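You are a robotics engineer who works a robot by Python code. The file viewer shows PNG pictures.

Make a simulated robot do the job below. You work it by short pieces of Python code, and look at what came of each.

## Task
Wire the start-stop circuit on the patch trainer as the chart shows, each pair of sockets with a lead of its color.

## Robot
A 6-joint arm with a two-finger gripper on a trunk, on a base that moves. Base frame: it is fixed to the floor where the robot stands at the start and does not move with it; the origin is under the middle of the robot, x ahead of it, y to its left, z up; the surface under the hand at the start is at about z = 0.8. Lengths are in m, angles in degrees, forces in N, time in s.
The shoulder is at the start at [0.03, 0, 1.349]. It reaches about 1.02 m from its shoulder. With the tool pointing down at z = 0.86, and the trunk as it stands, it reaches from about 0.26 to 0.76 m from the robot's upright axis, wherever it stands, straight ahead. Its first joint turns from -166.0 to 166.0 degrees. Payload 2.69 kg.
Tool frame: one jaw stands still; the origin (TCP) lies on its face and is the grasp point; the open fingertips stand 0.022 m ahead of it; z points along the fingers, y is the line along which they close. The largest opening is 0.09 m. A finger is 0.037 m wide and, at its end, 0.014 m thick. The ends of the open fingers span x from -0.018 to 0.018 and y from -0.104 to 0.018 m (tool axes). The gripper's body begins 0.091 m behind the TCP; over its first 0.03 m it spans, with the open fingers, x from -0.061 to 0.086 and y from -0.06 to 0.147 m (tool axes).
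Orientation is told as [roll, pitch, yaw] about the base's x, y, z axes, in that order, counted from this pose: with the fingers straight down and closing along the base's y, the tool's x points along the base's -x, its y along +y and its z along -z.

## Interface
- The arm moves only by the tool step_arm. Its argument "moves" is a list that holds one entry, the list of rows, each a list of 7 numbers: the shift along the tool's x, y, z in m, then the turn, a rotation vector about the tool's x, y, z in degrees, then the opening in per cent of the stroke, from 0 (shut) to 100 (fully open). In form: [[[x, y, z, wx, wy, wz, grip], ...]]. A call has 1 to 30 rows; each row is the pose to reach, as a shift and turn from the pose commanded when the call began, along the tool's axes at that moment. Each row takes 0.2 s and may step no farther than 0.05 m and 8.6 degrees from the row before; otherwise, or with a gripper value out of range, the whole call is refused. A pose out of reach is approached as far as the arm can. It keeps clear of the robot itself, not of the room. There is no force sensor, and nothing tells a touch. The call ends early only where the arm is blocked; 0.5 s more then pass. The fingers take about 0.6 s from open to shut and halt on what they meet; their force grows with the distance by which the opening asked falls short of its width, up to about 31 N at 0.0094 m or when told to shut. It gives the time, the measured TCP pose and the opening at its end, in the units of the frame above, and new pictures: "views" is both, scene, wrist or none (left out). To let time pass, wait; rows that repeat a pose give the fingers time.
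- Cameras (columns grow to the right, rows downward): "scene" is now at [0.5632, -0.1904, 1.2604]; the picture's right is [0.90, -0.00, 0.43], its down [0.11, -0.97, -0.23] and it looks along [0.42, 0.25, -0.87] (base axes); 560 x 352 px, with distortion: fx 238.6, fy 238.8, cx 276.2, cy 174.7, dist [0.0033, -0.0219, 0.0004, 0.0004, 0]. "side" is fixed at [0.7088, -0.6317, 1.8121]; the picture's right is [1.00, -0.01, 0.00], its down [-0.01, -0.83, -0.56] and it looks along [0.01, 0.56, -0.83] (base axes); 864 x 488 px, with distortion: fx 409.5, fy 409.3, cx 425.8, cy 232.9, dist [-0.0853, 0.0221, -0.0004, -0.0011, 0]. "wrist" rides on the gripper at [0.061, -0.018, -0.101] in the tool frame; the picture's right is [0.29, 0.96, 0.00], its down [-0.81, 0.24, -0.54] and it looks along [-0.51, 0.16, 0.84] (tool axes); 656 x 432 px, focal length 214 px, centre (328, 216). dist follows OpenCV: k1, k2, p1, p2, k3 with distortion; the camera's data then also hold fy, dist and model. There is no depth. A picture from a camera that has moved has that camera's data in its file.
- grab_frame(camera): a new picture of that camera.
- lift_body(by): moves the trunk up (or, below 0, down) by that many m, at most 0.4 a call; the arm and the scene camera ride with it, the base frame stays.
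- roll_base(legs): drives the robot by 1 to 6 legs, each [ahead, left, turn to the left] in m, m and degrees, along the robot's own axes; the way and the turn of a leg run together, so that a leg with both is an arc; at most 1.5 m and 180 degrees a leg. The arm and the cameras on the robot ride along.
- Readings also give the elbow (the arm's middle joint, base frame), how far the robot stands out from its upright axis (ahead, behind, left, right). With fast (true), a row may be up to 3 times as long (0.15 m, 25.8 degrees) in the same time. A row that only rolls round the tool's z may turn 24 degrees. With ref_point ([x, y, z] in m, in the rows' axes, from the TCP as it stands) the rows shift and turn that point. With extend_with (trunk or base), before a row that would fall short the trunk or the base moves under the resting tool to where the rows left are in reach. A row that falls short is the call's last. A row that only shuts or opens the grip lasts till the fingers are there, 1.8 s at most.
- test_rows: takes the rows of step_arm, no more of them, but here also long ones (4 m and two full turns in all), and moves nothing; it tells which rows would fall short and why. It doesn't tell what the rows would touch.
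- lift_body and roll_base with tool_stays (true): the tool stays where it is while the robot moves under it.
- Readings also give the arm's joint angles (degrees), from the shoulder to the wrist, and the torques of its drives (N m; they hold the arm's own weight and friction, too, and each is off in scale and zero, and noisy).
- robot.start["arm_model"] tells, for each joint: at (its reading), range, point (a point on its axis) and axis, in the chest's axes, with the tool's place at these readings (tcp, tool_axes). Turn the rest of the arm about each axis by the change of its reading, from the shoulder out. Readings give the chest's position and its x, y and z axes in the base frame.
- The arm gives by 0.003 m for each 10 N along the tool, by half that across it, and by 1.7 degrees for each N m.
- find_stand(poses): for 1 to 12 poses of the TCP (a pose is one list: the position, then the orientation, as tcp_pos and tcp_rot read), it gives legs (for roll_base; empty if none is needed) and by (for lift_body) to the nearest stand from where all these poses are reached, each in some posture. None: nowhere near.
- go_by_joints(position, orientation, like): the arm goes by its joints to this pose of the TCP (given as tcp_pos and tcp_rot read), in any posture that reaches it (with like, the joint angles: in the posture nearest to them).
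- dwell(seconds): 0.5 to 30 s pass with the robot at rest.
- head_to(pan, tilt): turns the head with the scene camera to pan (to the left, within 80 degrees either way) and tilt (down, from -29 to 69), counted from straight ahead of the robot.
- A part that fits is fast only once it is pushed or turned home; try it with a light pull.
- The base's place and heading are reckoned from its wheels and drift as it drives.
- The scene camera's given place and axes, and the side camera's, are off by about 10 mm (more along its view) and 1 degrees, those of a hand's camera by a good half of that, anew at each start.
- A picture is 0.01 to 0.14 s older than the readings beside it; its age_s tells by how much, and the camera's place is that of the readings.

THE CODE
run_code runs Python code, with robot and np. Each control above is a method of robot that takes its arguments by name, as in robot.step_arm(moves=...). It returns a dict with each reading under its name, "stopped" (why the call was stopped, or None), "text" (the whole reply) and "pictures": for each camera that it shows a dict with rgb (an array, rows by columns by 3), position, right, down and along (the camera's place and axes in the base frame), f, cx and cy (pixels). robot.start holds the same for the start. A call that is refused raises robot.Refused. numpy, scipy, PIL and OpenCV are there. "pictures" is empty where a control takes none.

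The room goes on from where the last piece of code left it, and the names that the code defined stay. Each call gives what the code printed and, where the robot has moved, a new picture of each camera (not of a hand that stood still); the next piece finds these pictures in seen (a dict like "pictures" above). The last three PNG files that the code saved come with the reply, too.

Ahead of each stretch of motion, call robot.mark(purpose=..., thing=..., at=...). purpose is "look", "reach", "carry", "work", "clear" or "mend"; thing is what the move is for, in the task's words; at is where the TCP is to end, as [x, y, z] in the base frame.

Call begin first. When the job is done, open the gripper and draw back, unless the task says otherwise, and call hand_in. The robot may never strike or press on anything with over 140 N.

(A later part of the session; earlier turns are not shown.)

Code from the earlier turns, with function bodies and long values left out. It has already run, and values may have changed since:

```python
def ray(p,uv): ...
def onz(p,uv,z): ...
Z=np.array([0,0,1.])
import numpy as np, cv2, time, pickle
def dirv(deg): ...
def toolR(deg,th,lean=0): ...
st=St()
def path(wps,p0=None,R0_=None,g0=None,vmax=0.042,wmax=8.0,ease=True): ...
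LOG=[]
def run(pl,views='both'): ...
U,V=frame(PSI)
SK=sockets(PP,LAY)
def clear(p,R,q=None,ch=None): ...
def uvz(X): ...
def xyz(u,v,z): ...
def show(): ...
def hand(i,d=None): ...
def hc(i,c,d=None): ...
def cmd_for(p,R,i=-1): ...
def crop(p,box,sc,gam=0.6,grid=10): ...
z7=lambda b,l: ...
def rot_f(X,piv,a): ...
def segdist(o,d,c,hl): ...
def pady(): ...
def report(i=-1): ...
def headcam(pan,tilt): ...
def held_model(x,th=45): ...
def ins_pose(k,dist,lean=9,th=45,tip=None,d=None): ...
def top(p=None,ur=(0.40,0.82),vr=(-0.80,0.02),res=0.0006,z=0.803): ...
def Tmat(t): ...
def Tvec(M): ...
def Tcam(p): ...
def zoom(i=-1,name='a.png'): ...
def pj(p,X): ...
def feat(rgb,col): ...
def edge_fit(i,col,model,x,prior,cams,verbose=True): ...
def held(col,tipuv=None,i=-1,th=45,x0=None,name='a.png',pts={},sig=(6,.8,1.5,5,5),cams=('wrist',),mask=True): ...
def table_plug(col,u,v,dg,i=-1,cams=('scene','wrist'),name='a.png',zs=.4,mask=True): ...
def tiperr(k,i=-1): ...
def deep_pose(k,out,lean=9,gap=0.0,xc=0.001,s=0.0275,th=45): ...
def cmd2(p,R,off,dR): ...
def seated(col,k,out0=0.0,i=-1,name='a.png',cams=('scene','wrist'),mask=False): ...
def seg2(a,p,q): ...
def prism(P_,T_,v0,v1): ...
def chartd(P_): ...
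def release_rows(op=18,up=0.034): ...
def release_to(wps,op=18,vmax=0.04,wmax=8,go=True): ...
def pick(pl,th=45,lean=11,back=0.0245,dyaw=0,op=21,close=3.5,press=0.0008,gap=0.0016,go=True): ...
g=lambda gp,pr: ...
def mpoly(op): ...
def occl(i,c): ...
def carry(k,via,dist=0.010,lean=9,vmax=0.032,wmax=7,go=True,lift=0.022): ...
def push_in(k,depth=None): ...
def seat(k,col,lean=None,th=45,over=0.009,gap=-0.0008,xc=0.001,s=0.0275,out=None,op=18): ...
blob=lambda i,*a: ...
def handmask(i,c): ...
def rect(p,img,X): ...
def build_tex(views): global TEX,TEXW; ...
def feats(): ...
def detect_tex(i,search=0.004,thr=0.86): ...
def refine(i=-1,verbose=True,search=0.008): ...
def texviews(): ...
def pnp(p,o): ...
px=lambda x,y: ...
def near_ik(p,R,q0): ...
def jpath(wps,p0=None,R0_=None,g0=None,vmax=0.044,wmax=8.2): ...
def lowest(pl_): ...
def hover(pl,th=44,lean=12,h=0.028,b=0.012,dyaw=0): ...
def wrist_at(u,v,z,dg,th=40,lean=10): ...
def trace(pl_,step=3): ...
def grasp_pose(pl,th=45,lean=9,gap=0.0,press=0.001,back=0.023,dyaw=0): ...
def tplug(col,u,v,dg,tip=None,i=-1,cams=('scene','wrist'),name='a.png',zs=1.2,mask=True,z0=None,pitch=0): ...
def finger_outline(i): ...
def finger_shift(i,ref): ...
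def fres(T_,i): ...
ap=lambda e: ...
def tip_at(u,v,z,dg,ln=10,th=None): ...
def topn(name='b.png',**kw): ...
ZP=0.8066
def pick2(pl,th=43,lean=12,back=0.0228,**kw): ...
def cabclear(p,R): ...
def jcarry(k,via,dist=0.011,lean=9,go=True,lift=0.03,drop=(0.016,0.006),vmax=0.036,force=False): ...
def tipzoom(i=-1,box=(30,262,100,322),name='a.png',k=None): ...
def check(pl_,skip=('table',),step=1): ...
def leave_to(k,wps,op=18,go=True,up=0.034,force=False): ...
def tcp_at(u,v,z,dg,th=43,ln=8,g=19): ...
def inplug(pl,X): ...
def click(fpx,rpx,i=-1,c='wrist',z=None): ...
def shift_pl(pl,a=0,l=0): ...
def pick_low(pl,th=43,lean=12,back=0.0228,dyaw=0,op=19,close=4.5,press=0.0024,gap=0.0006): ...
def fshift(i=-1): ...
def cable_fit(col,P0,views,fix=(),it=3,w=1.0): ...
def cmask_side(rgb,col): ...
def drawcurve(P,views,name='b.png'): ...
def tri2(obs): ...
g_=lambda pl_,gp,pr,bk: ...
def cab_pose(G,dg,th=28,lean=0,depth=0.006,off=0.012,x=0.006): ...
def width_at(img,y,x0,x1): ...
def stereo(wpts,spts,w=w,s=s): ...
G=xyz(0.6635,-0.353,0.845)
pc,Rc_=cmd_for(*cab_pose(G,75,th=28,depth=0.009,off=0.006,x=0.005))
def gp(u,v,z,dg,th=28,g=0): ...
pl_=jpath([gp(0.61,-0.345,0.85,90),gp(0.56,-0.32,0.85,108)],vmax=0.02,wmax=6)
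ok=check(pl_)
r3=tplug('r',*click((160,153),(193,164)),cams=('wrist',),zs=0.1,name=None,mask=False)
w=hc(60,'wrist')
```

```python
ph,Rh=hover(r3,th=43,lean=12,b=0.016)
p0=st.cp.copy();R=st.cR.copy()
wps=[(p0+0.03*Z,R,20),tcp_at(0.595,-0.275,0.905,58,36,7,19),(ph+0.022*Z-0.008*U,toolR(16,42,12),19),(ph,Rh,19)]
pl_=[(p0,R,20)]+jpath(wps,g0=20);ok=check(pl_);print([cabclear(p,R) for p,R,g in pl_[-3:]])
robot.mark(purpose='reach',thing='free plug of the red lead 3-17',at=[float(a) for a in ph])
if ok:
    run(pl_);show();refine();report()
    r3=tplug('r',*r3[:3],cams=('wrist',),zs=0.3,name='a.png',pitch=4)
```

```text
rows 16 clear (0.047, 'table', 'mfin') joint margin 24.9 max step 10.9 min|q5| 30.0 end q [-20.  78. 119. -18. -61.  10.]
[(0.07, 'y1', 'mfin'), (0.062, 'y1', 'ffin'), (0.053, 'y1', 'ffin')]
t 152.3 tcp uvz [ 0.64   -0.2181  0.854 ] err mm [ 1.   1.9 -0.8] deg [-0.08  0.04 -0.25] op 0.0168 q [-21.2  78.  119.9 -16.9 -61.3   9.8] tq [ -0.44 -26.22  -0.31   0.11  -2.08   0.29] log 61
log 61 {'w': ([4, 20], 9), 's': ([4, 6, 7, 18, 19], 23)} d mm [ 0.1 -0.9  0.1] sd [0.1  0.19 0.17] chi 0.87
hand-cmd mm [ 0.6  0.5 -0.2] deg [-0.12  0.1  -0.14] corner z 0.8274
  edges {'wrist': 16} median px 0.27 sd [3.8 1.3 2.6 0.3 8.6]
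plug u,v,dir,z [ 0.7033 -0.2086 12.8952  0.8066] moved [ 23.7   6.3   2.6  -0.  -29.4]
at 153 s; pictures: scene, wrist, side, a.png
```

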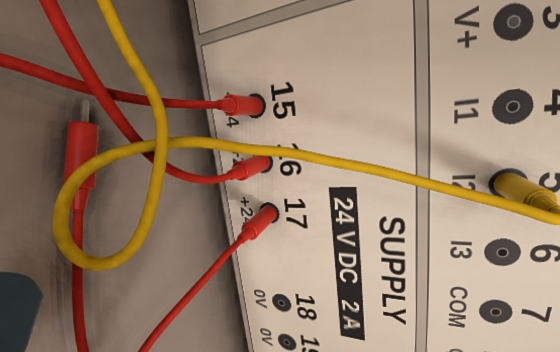

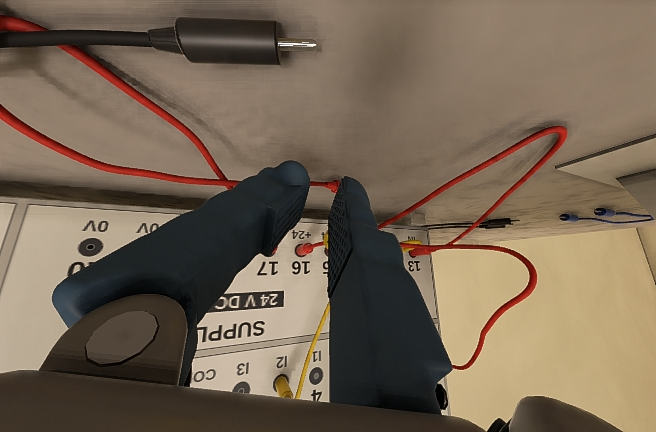

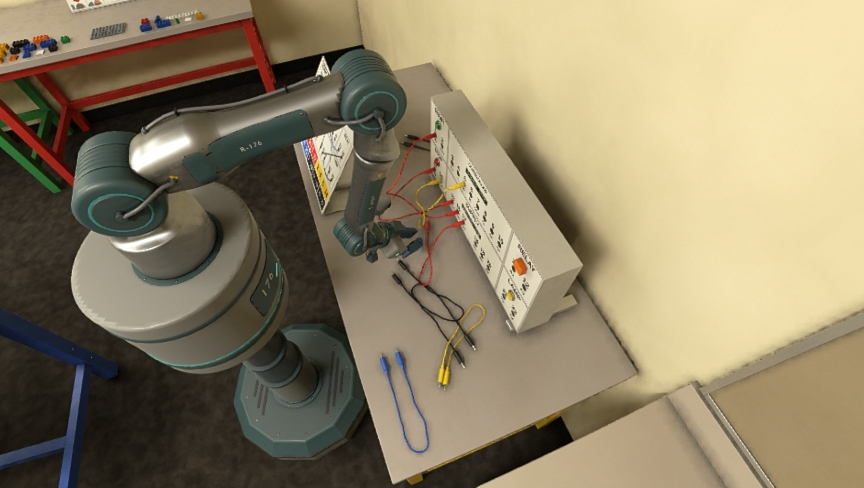

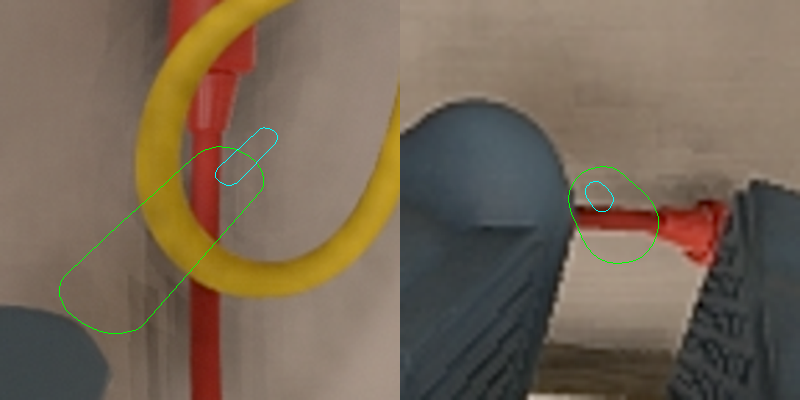

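```python
r3=tplug('r',*click((83.5,127),(79.5,190),c='scene'),tip=np.array([85,100]),cams=('scene',),zs=0.3,name='a.png',mask=False)
LOG[61]['pics']['side']=robot.grab_frame(camera='side')['pictures']['side']
crop(LOG[61]['pics']['scene'],(0,0,320,352),3,0.6,20).save('b.png')
crop(LOG[61]['pics']['side'],(370,160,490,310),7,0.6,20).save('c.png')
```

```text
click len 0.0318
  edges {'scene': 51} median px 0.11 sd [0.2 0.2 0.2 0.3 0.1]
plug u,v,dir,z [ 0.7146 -0.1605 72.0058  0.8067] moved [-0.5  0.2 -0.5  0.1 -0. ]
at 157 s; pictures: a.png, b.png, c.png
```

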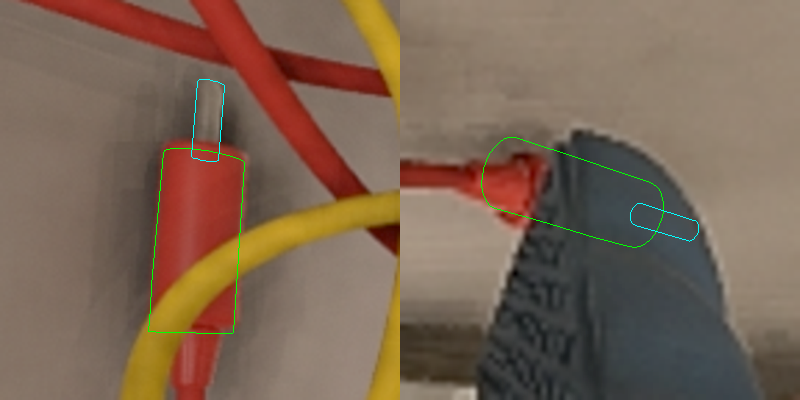

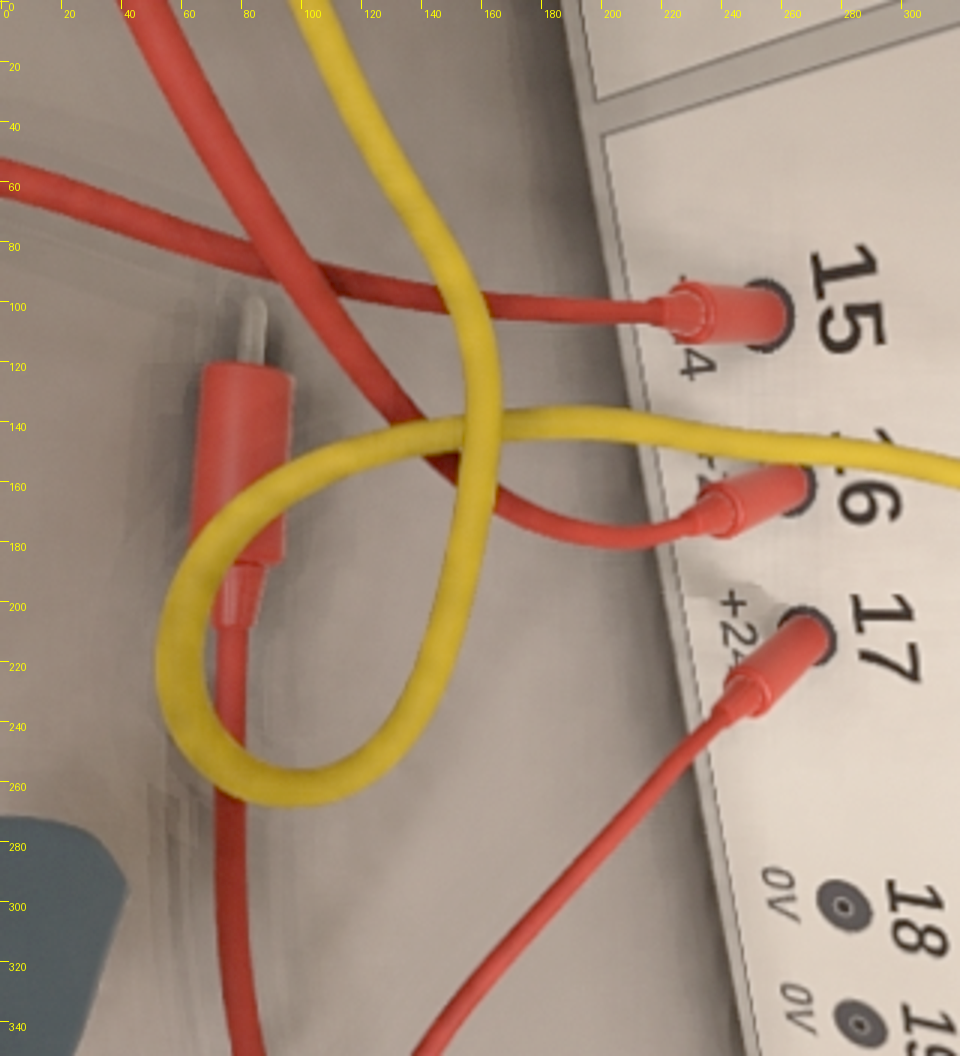

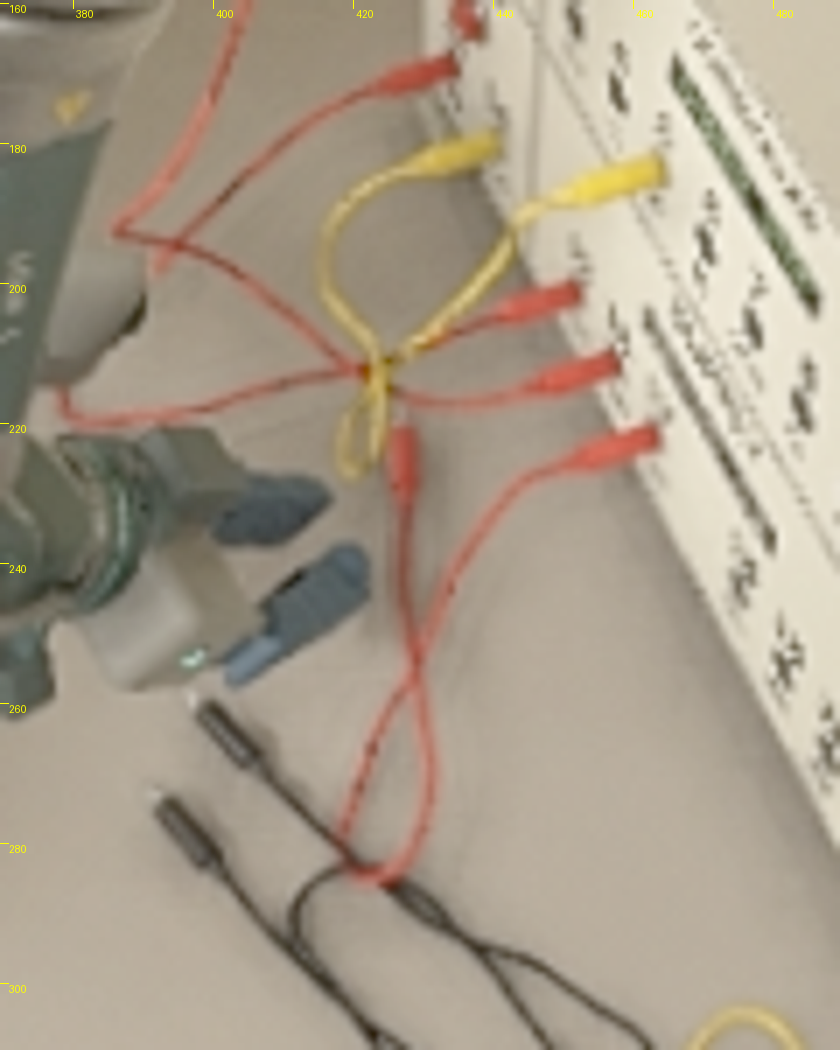

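```python
s=hc(61,'scene');sd=hc(61,'side');w=hc(61,'wrist')
print('yellow');
for uv,wd in[((59,220),15.5),((100,262),12.5),((145,215),12),((160,140),11.5),((110,155),13),((240,145),11),((120,40),13)]:
    d=ray(s,uv);d=d/np.linalg.norm(d);c=d@s['along'];rng=238.6*.0039/wd/c**1.5;X=s['position']+d*rng;print(uv,uvz(X).round(3),'side px',pj(sd,X).round(0))
print('red 16')
for uv,wd in[((205,178),8),((160,160),9.5),((100,90),12),((48,0),14)]:
    d=ray(s,uv);d=d/np.linalg.norm(d);c=d@s['along'];rng=238.6*.0039/wd/c**1.5;X=s['position']+d*rng;print(uv,uvz(X).round(3),'side px',pj(sd,X).round(0))
for o in([(61,'scene',(92,262)),(61,'side',(420.5,227))],[(61,'scene',(160,141)),(61,'side',(423.5,212))]): tri2(o)
for dy in(0,-12,-20):
    p,R=grasp_pose(r3,th=42,lean=11,gap=.0006,press=.0024,back=.0228,dyaw=dy);print(dy,clear(p,R,near_ik(p,R,st.q),st.ch),near_ik(p,R,st.q).round(),[uvz(p+R@np.array(c)).round(3) for c in[(-.018,-.031,.022),(-.018,-.04,-.01),(0,-.05,-.04),(0,-.06,-.07)]])
```

```text
yellow
(59, 220) [ 0.674 -0.192  0.854] side px [418. 224.]
(100, 262) [ 0.684 -0.212  0.85 ] side px [424. 229.]
(145, 215) [ 0.693 -0.197  0.867] side px [425. 221.]
(160, 140) [ 0.703 -0.172  0.871] side px [425. 213.]
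(110, 155) [ 0.69  -0.175  0.861] side px [421. 217.]
(240, 145) [ 0.713 -0.177  0.897] side px [429. 207.]
(120, 40) [ 0.703 -0.136  0.861] side px [421. 206.]
red 16
(205, 178) [ 0.732 -0.193  0.863] side px [437. 217.]
(160, 160) [ 0.714 -0.181  0.856] side px [430. 217.]
(100, 90) [ 0.701 -0.151  0.848] side px [422. 212.]
(48, 0) [ 0.698 -0.115  0.833] side px [417. 207.]
[ 0.6764 -0.2066  0.8593] [array([-2.3,  1.3]), array([ 0.2, -0.1])]
[ 0.6982 -0.1724  0.8761] [array([ 0.5, -0.5]), array([-0. ,  0.1])]
0 (-0.015, 'plug17', 'mfin') [ -14.   84.   82. -105.  -45.   36.] [array([ 0.744, -0.166,  0.816]), array([ 0.75 , -0.19 ,  0.837]), array([ 0.751, -0.226,  0.845]), array([ 0.758, -0.249,  0.865])]
-12 (-0.003, 'plug17', 'mfin') [-14.  82.  89. -87. -42.  29.] [array([ 0.746, -0.174,  0.816]), array([ 0.747, -0.199,  0.837]), array([ 0.741, -0.234,  0.845]), array([ 0.743, -0.258,  0.865])]
-20 (0.005, 'plug17', 'mfin') [-15.  82.  93. -75. -42.  24.] [array([ 0.747, -0.179,  0.816]), array([ 0.744, -0.204,  0.837]), array([ 0.733, -0.238,  0.845]), array([ 0.732, -0.262,  0.865])]
at 157 s; pictures: none, as the robot has not moved
```

```python
def corner_at(u,v,z,dg,th=42,ln=10,g=21):
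    R=toolR(dg,th,ln);return xyz(u,v,z)-R@np.array([.018,-.006,.022]),R,g
F=cmd_for(*grasp_pose(r3,th=42,lean=11,gap=.003,press=-.005,back=.026,dyaw=-12))
wps=[corner_at(0.672,-0.222,0.826,32),corner_at(0.694,-0.208,0.82,54),(*F,21)]
pl_=jpath(wps,vmax=0.022,wmax=7);ok=check(pl_)
robot.mark(purpose='reach',thing='free plug of the red lead 3-17',at=[float(a) for a in F[0]])
if ok:
    run(pl_);show();refine();report();zoom()
    r3=tplug('r',*r3[:3],cams=('wrist',),zs=0.1,name='b.png',pitch=2)
```

```text
rows 10 clear (0.007, 'plug17', 'mfin') joint margin 28.8 max step 10.5 min|q5| 42.0 end q [-14.  81.  90. -87. -42.  28.]
t 160.2 tcp uvz [ 0.7042 -0.1864  0.8338] err mm [ 0.1 -0.2  0.5] deg [ 0.09 -0.03  0.09] op 0.0189 q [-14.1  80.9  91.2 -86.5 -42.2  27.5] tq [ -0.39 -31.15  -4.73   0.42  -2.01   0.38] log 62
log 62 {'w': ([], 5), 's': ([], 9)} d mm [-0.1 -0.7 -0.1] sd [0.27 0.19 0.26] chi 0.69
hand-cmd mm [-0.6 -0.3  0.3] deg [-0.03 -0.01  0.08] corner z 0.8063
  edges {'wrist': 72} median px 0.21 sd [0.2 0.4 0.3 0.1 0.7]
plug u,v,dir,z [ 0.7165 -0.1589 76.2175  0.8066] moved [ 1.9  1.6  4.2 -0.   0.1]
at 161 s; pictures: scene, wrist, side, a.png, b.png
```

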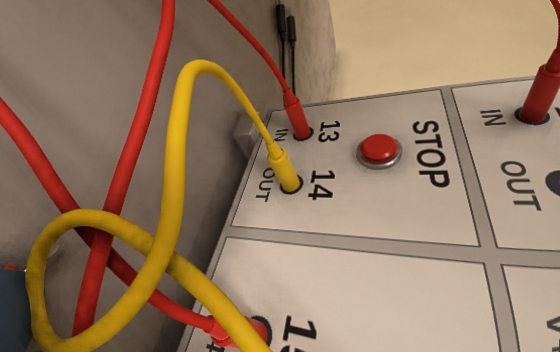

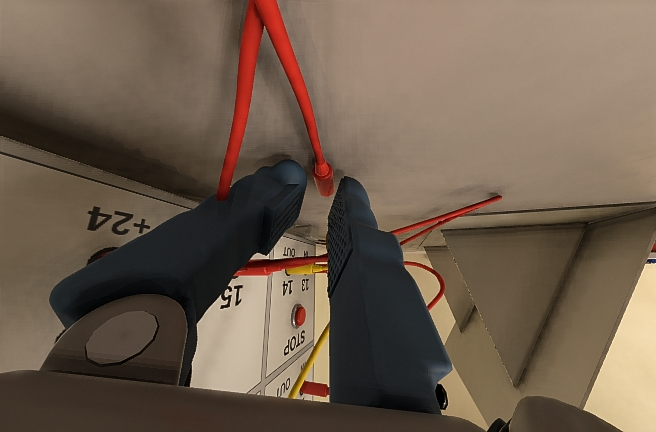

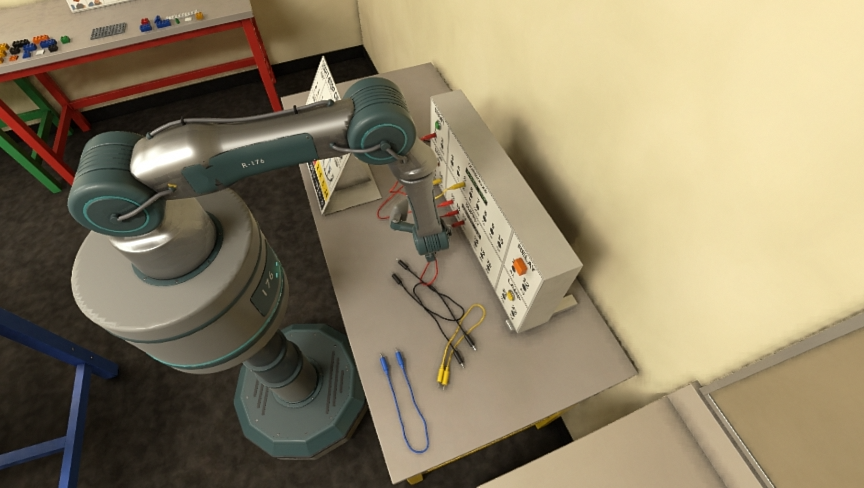

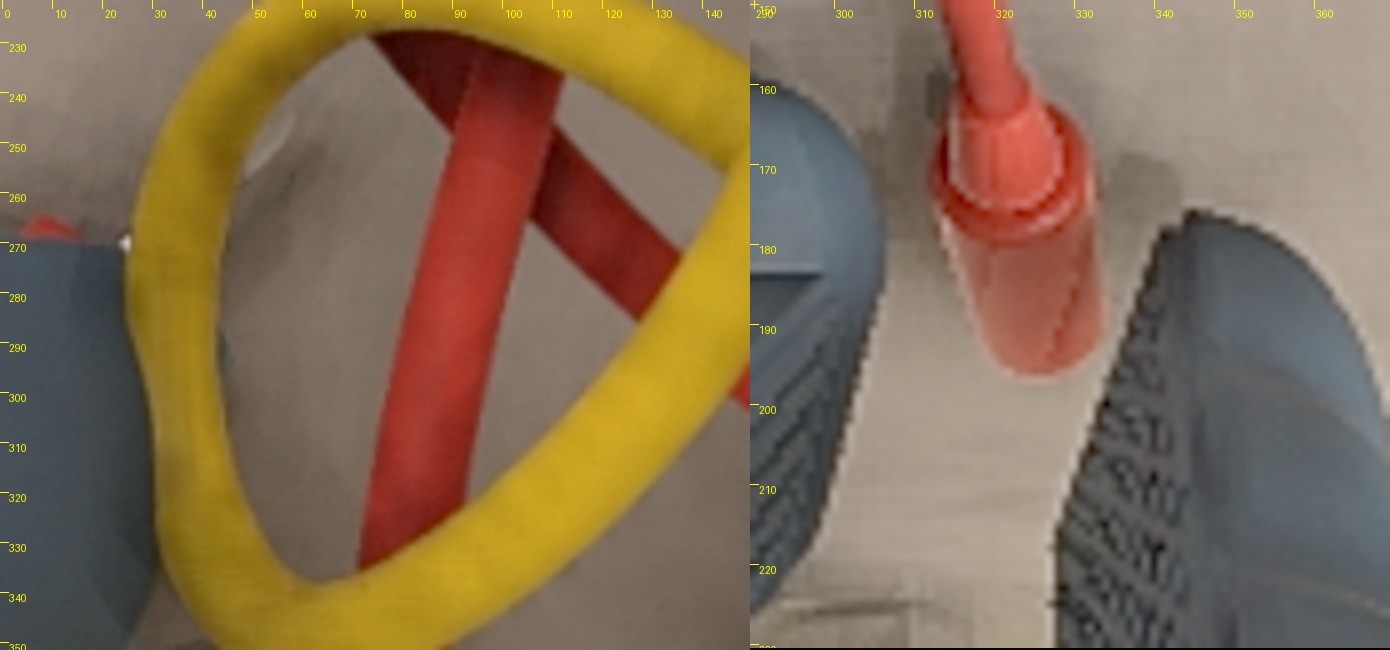

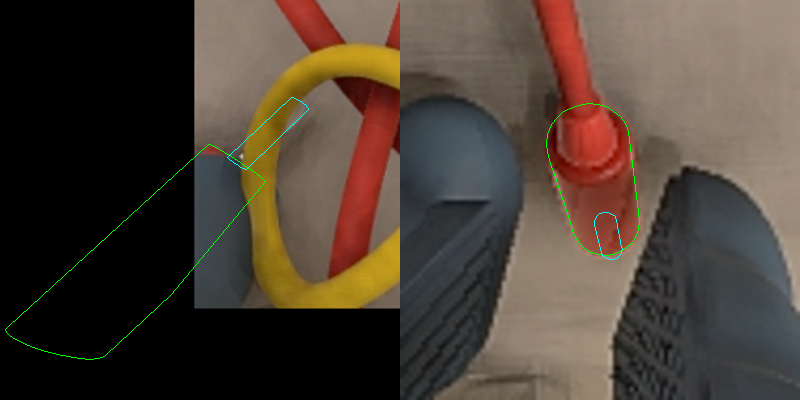

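```python
robot.mark(purpose='reach',thing='free plug of the red lead 3-17',at=[float(a) for a in grasp_pose(r3,42,11)[0]])
THR=0.0
pick_low(r3,th=42,lean=11,back=0.0222,dyaw=-13,op=21,gap=0.0018,press=0.0027);THR=0.004
```

```text
rows 4 clear (-0.001, 'plug17', 'mfin') joint margin 34.9 max step 5.5 min|q5| 43.0 end q [-14.  83.  86. -92. -43.  32.]
at 161 s; pictures: none, as the robot has not moved
```

```python
hp,hR=hand(62);w=hc(62,'wrist');o=hR.T@(w['position']-hp)
def onx(uv,x):
    d=hR.T@ray(w,uv);return (o+d*(x-o[0])/d[0])*1e3
for uv in[(305,180),(288,159),(262,168),(240,180),(218,197),(170,220),(110,252),(58,284),(50,300)]: print(uv,onx(uv,.018).round(1),onx(uv,.012).round(1))
print('fixed');
for uv in[(345,176),(362,183),(372,205),(378,228),(400,238),(404,266),(452,368)]: print(uv,onx(uv,.018).round(1),onx(uv,.012).round(1))
for dy in(-13,-16):
  p,R=grasp_pose(r3,th=42,lean=11,gap=.0018,press=.0027,back=.0222,dyaw=dy)
  for k in(16,17):
    print(dy,k,[((R.T@(SK[k]-s*U-p))*1e3).round(0) for s in(.0315,.043)])
```

```text
(305, 180) [ 18.  -19.7  -4.4] [ 12.  -19.6   9.3]
(288, 159) [ 18.  -32.2  18.8] [ 12.  -33.8  35.6]
(262, 168) [ 18.  -41.6  -3.7] [ 12.  -44.5  10.1]
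(240, 180) [ 18.  -46.2 -21.7] [ 12.  -49.6 -10.4]
(218, 197) [ 18.  -48.2 -38.3] [ 12.  -51.9 -29.2]
(170, 220) [ 18.  -54.1 -55.5] [ 12.  -58.6 -48.7]
(110, 252) [ 18.  -58.1 -70.1] [ 12.  -63.1 -65.2]
(58, 284) [ 18.  -59.6 -79.3] [ 12.  -64.9 -75.7]
(50, 300) [ 18.  -58.  -82.4] [ 12.  -63.  -79.2]
fixed
(345, 176) [18.   3.2 16.8] [12.   6.3 33.3]
(362, 183) [18.  13.6 13. ] [12.  18.2 28.9]
(372, 205) [ 18.   15.3 -12.9] [12.  20.1 -0.4]
(378, 228) [ 18.   14.3 -32.9] [ 12.   18.9 -23.1]
(400, 238) [ 18.   23.3 -36.5] [ 12.   29.2 -27.1]
(404, 266) [ 18.   19.6 -53.2] [ 12.   25.  -46.1]
(452, 368) [ 18.   21.4 -83.8] [ 12.   27.  -80.8]
-13 16 [array([-41., -47., -29.]), array([-35., -37., -31.])]
-13 17 [array([-16., -65., -55.]), array([-11., -55., -57.])]
-16 16 [array([-43., -46., -27.]), array([-37., -37., -29.])]
-16 17 [array([-19., -66., -53.]), array([-14., -56., -55.])]
at 161 s; pictures: none, as the robot has not moved
```

```python
p,R=grasp_pose(r3,th=42,lean=11,gap=.0105,press=.0027,back=.0215,dyaw=-14)
print([((R.T@(SK[17]-s*U-p))*1e3).round(0) for s in(.0315,.043)])
pick_low(r3,th=42,lean=11,back=0.0215,dyaw=-14,op=24.5,gap=0.0105,press=0.0004+0.0027)
```

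```text
[array([-18., -74., -56.]), array([-13., -64., -58.])]
rows 4 clear (0.008, 'plug17', 'mfin') joint margin 35.3 max step 2.2 min|q5| 42.0 end q [-15.  83.  89. -89. -42.  29.]
t 162.5 tcp uvz [ 0.7017 -0.176   0.8259] err mm [-0.2 -0.3  1.4] deg [-0.15 -0.07  0.06] op 0.0086 q [-15.2  81.9  89.8 -87.4 -42.2  27.7] tq [ -1.31 -28.41  -1.51   0.19  -1.56   0.45] log 63
log 63 {'w': ([], 4), 's': ([], 10)} d mm [-0.2 -0.3  0.4] sd [0.25 0.17 0.22] chi 0.61
hand-cmd mm [-0.1 -0.3  1.7] deg [-0.14 -0.18 -0.  ] corner z 0.7988
at 163 s; pictures: scene, wrist, side, a.png
```

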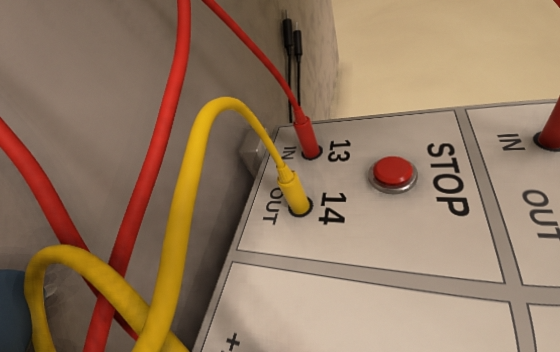

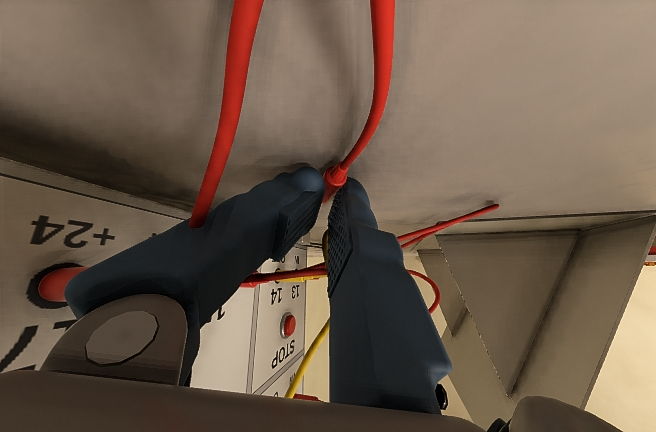

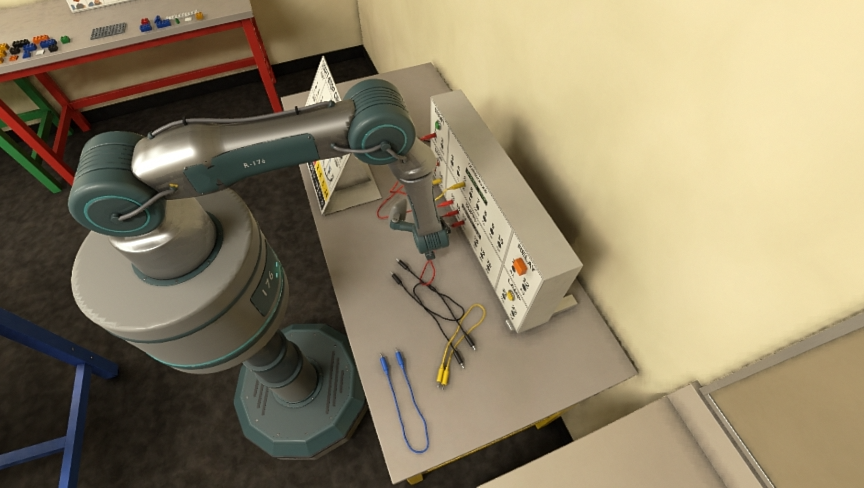

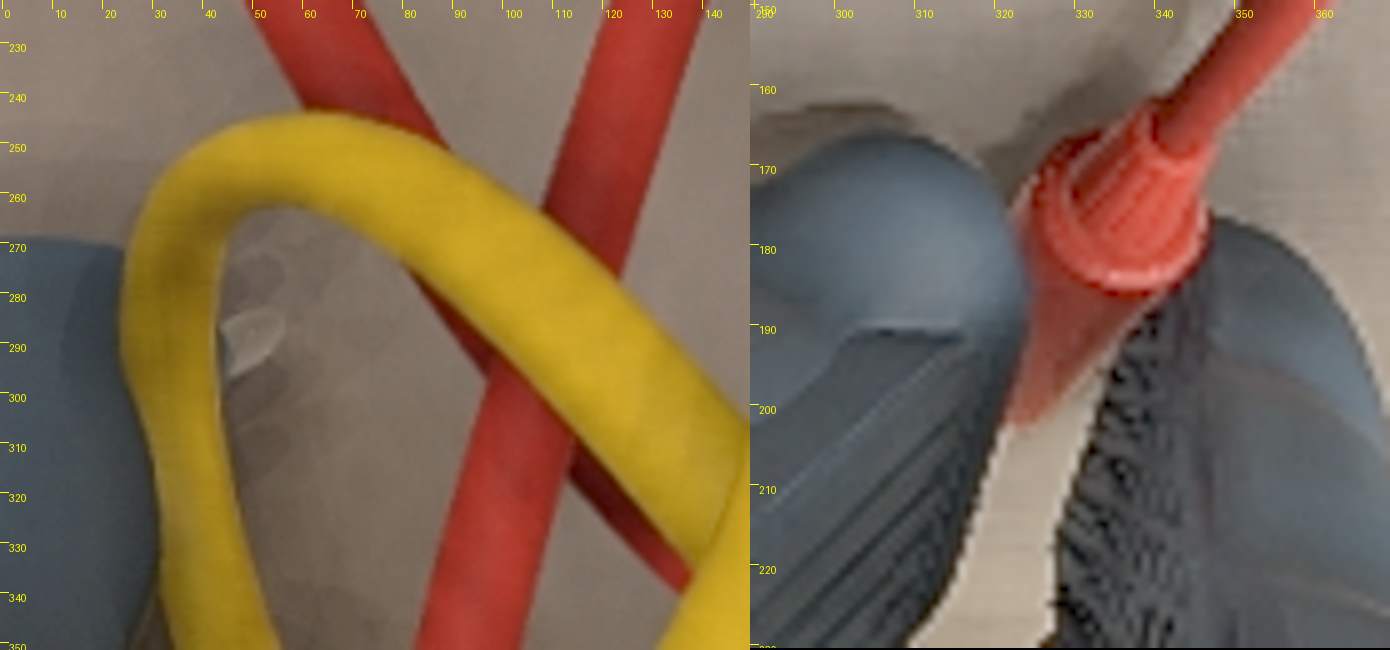

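```python
held('r',(53.5,288.5),th=42,name=None);print('room',(st.tip-[-.018,0,.022])@st.d)
via=[tip_at(0.675,-0.195,0.822,54,10),tip_at(0.645,-0.205,0.885,30,8),tip_at(0.69,-0.165,1.0,4,8)]
pl_=jcarry(3,via,lean=8,lift=0.0,go=False);trace(pl_,2);print(lowest(pl_))
```

```text
edges {'wrist': 41} median px 0.32 sd [0.1 0.2 0.3 0.6 0.3]
held x [-4.8  0.2  3.6  1.9 -5.1] tip [-0.0135 -0.0079  0.0349] world tip [ 0.7215 -0.1487  0.8081] dir [0.5476 0.8366 0.0147]
room 0.005539870304477279
rows 14 clear (0.02, 'plug17', 'mfin') joint margin 14.5 max step 12.9 min|q5| 31.0 end q [-35.  53. 116.  -0. -31.  12.]
0 [ 0.691 -0.189  0.826] [-13.  82.  91. -86. -42.  25.] (0.012, 'plug17', 'mfin')
2 [ 0.639 -0.217  0.848] [-10.  78. 107. -68. -45.   9.] (0.042, 'table', 'mfin')
4 [ 0.61 -0.21  0.89] [-13.  72. 122. -43. -54.  -0.] (0.084, 'table', 'mfin')
6 [ 0.634 -0.216  0.934] [-20.  65. 128. -23. -54.   1.] (0.092, 'chest', 'wrist')
8 [ 0.657 -0.186  0.991] [-29.  56. 131.  -6. -51.   8.] (0.083, 'chart', 'head')
10 [ 0.681 -0.151  1.017] [-35.  51. 128.   1. -40.  12.] (0.068, 'plug5', 'mfin')
12 [ 0.739 -0.133  1.031] [-35.  51. 119.   1. -32.  12.] (0.037, 'plug5', 'mfin')
13 [ 0.751 -0.134  1.024] [-35.  53. 116.  -0. -31.  12.] (0.028, 'plug5', 'mfin')
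0.794
at 163 s; pictures: none, as the robot has not moved
```

```python
via=[(st.cp+0.009*Z-0.008*dirv(50),st.cR,st.g),tip_at(0.675,-0.195,0.83,54,10),tip_at(0.645,-0.205,0.89,30,8),tip_at(0.69,-0.165,1.0,4,8)]
pl_=jcarry(3,via,lean=8,lift=0.0,go=False);print(lowest(pl_))
robot.mark(purpose='carry',thing='red plug to socket 3',at=[float(a) for a in pl_[-1][0]])
if lowest(pl_)>0.80: pl_=jcarry(3,via,lean=8,lift=0.0,go=True);fshift();tipzoom(name='c.png');topn()
```

```text
rows 14 clear (0.016, 'plug17', 'mfin') joint margin 14.5 max step 13.1 min|q5| 31.0 end q [-35.  53. 116.  -0. -31.  12.]
0.803
rows 14 clear (0.016, 'plug17', 'mfin') joint margin 14.5 max step 13.1 min|q5| 31.0 end q [-35.  53. 116.  -0. -31.  12.]
t 167.9 tcp uvz [ 0.7494 -0.1325  1.0236] err mm [-1.2  1.1 -0.8] deg [0.08 0.07 0.2 ] op 0.0081 q [-34.9  52.4 117.    0.2 -31.   12.2] tq [  0.61 -29.47  -5.83   0.22  -2.24   0.36] log 64
log 64 {'w': ([2, 6, 7], 22), 's': ([2, 3], 7)} d mm [-0.3  0.   0.8] sd [0.05 0.06 0.08] chi 0.67
hand-cmd mm [-1.   1.  -0.1] deg [0.01 0.06 0.34] corner z 0.9965
scene shift (array([-0.3408, -0.145 ]), np.float64(0.1223755585571837))
model tip px [ 53.5 288.5]
at 170 s; pictures: scene, wrist, side, a.png, c.png, b.png
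```

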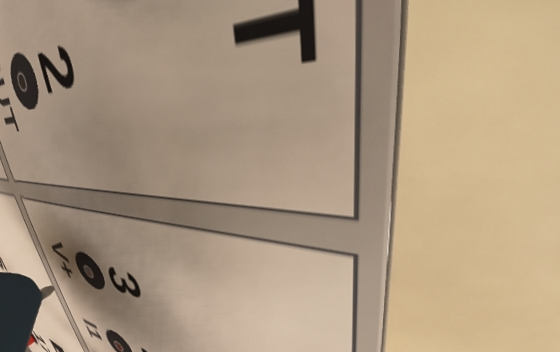

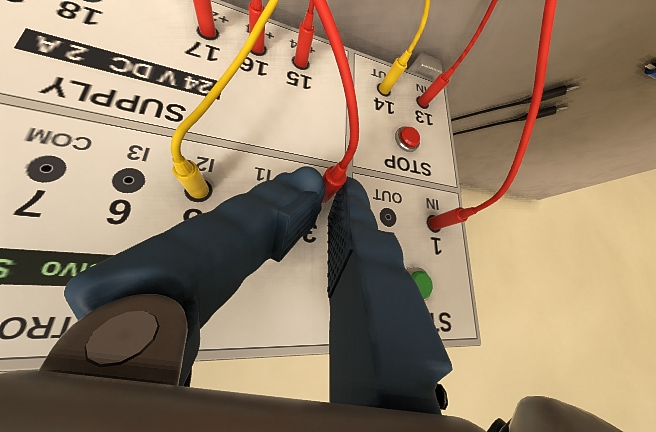

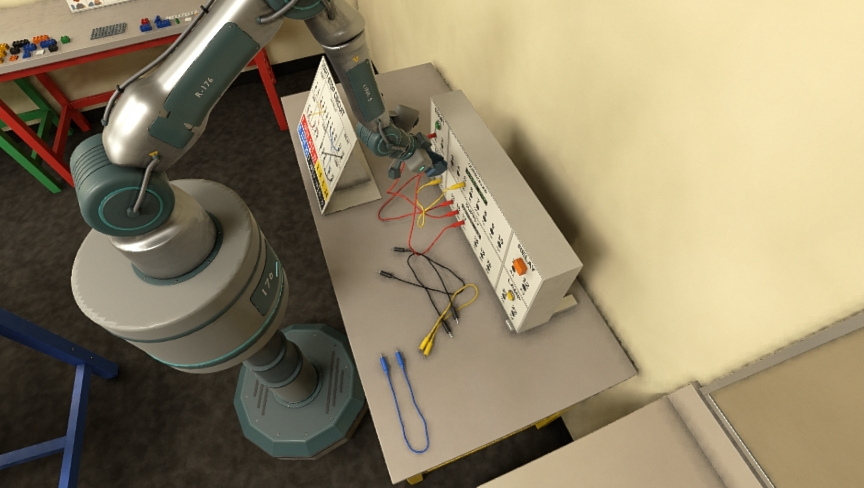

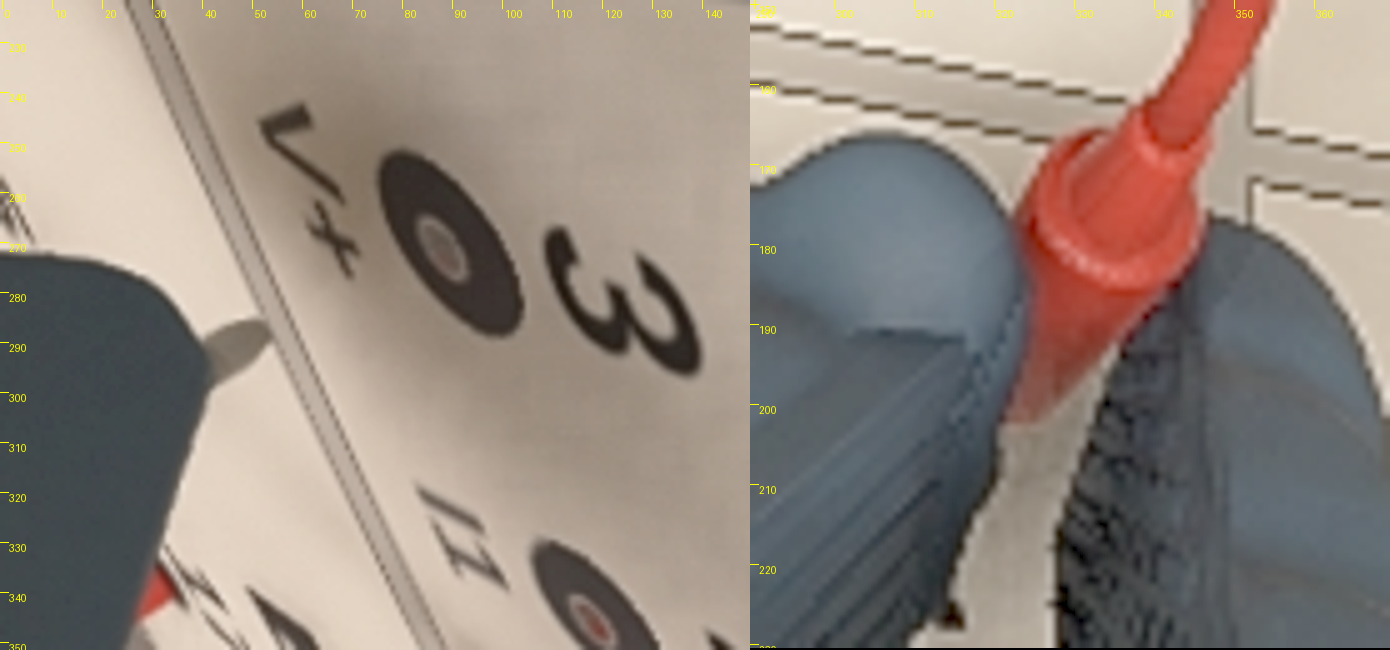

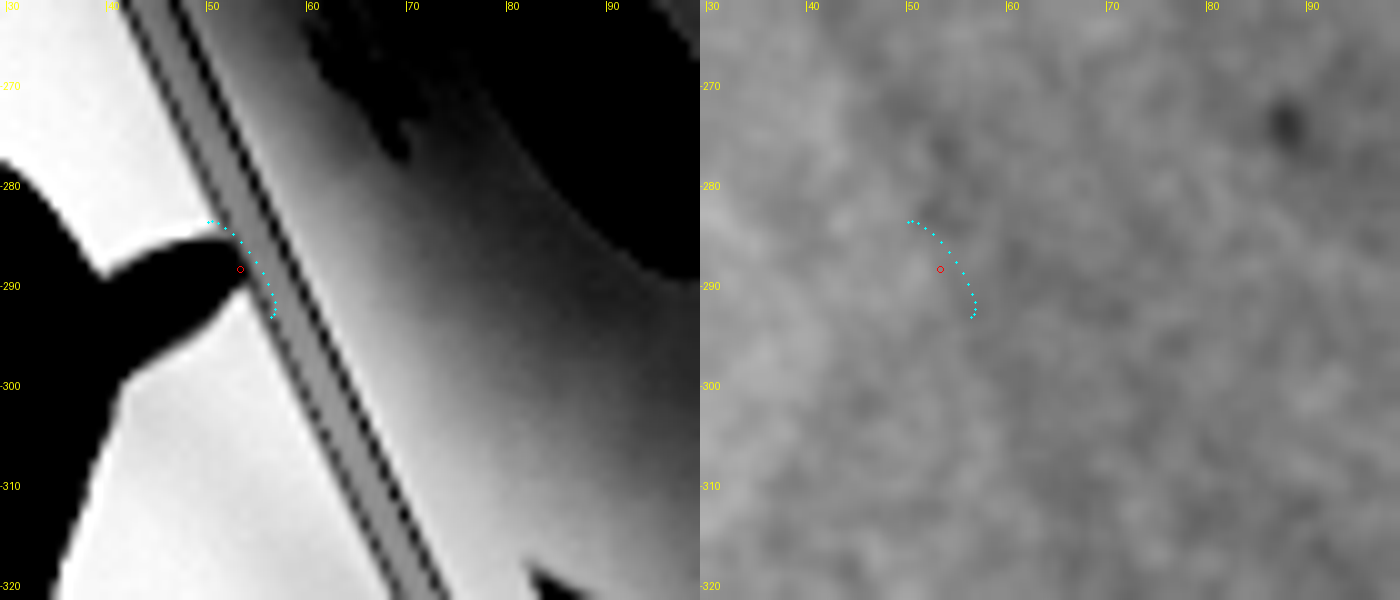

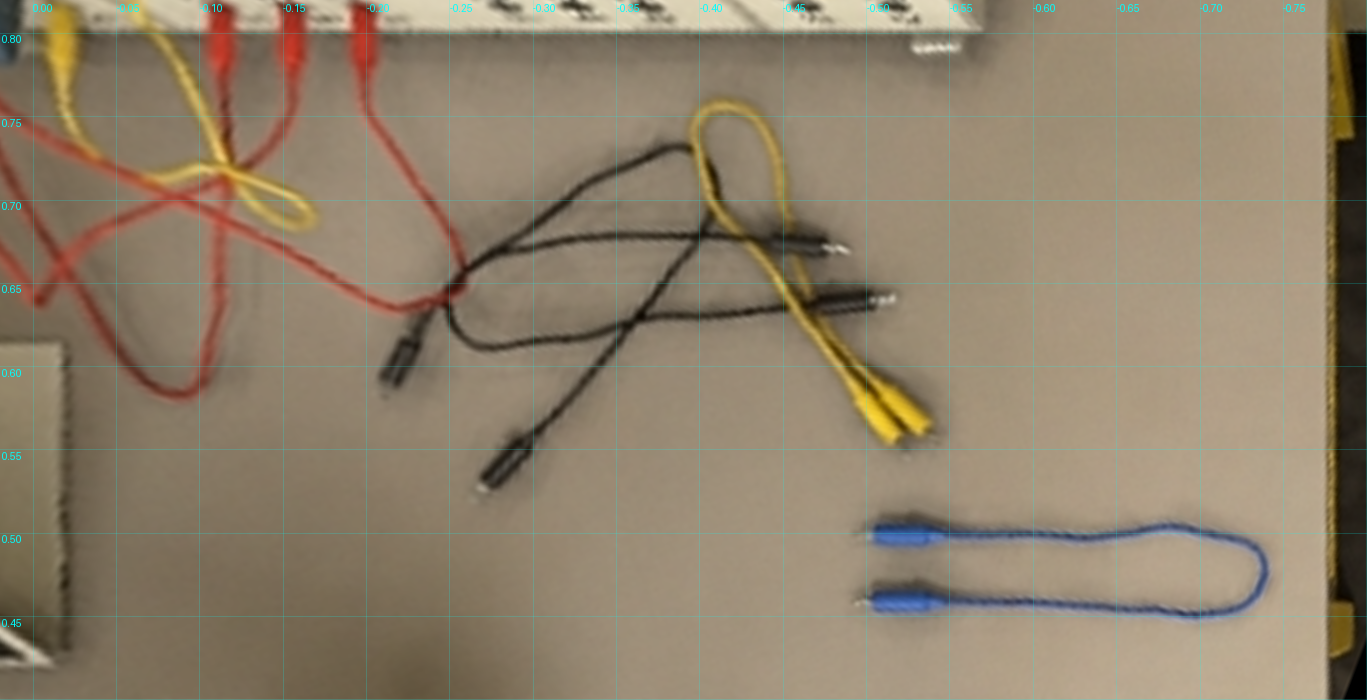

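```python
held('r',(54,287),th=42,x0=st.hx,pts={3:SK[3]},name=None)
robot.mark(purpose='work',thing='push red plug into socket 3',at=[float(a) for a in ins_pose(3,-0.006,8,42)[0]])
push_in(3,0.0062)
```

```text
edges {'wrist': 34} median px 0.12 sd [0.1 0.1 0.3 0.6 0.3]
held x [-4.5  0.2  3.5  2.1 -4.4] tip [-0.0137 -0.0075  0.0351] world tip [ 0.7833 -0.1344  1.0057] dir [0.9999 0.0165 0.0049]
tip - 3 [-11.7   1.6  -0.1]
tip - socket mm [-11.7   1.6  -0.1] dir [1.    0.016 0.005]
t 170.9 tcp uvz [ 0.7692 -0.1329  1.0234] err mm [-1.   1.7 -1.2] deg [-0.09  0.2  -0.05] op 0.0081 q [-34.4  53.1 113.5   1.4 -27.8  11.8] tq [  0.21 -30.81  -7.65   0.21  -2.85   0.45] log 65
log 65 {'w': ([2, 6], 22), 's': ([], 1)} d mm [ 0.3 -0.5  0.7] sd [0.08 0.1  0.07] chi 0.7
hand-cmd mm [-1.3  0.3 -0.4] deg [-0.03  0.14  0.01] corner z 0.9964
tip - socket mm [ 7.3 -0.8 -0.4] dir [ 1.    -0.006 -0.002]
room mm 5.7
at 171 s; pictures: scene, wrist, side, a.png
```

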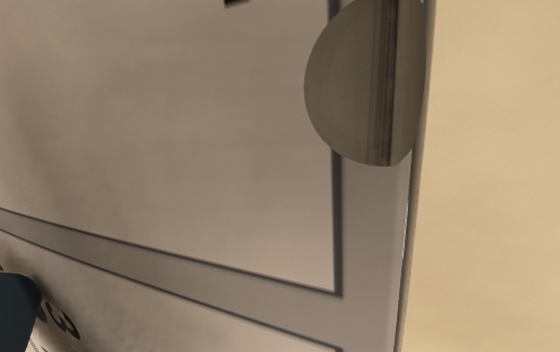

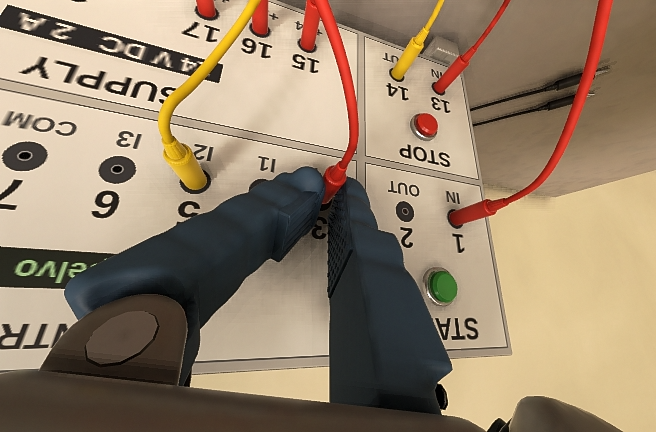

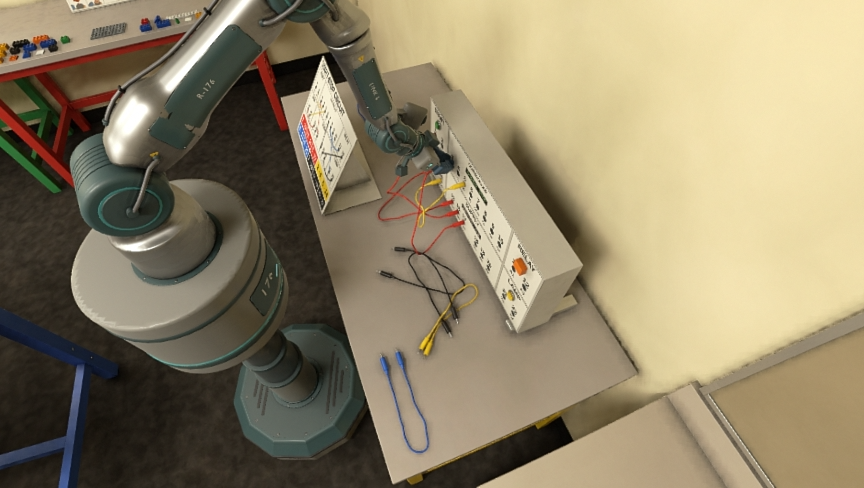

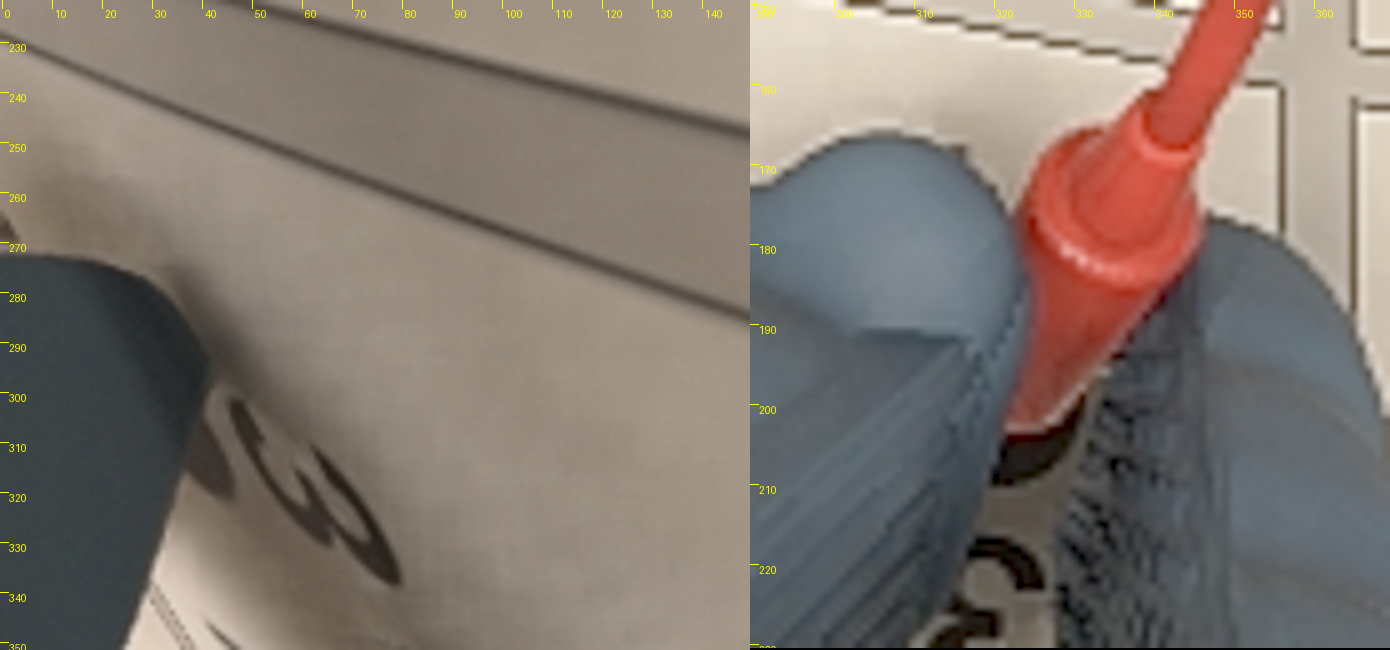

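```python
print('scene cam',uvz(hc(65,'scene')['position']))
robot.mark(purpose='work',thing='press red plug home in socket 3 and try it',at=[float(a) for a in deep_pose(3,0,8)[0]])
seat(3,'r',lean=8,th=46,op=18)
sp=robot.grab_frame(camera='side')['pictures']['side'];LOG[-1]['pics']['side']=sp
crop(sp,(370,230,500,370),9,0.6,20).save('c.png')
```

```text
scene cam [ 0.7755 -0.0813  1.1082]
tip - socket mm [ 7.3 -0.8 -0.4] dir [ 1.    -0.006 -0.002]
rows 13 clear (0.021, 'trainer', 'mfin') joint margin 30.9 max step 5.9 min|q5| 28.0 end q [-37.  56. 115.  11. -38.   9.]
t 174.7 tcp uvz [ 0.7634 -0.1319  1.0121] err mm [ 1.5  1.4 -0.7] deg [-0.3   0.03  0.29] op 0.0108 q [-37.1  56.  115.3  11.2 -38.1   8.5] tq [  1.83 -30.61  -5.05   0.68  -2.62   0.42] log 66
log 66 {'w': ([2, 6, 7], 23), 's': ([], 1)} d mm [0.7 0.1 0. ] sd [0.07 0.11 0.07] chi 0.77
hand-cmd mm [ 2.1  1.2 -0.5] deg [-0.25  0.13  0.47] corner z 0.9847
  edges {'scene': 21, 'wrist': 32} median px 0.15 sd [0.1 0.4 0.4 0.1 0.1]
socket 3 gap mm 0.1 pitch,yaw [-0.2 -2.1] off [-0.4 -0.5]
at 175 s; pictures: scene, wrist, side, a.png, c.png
```

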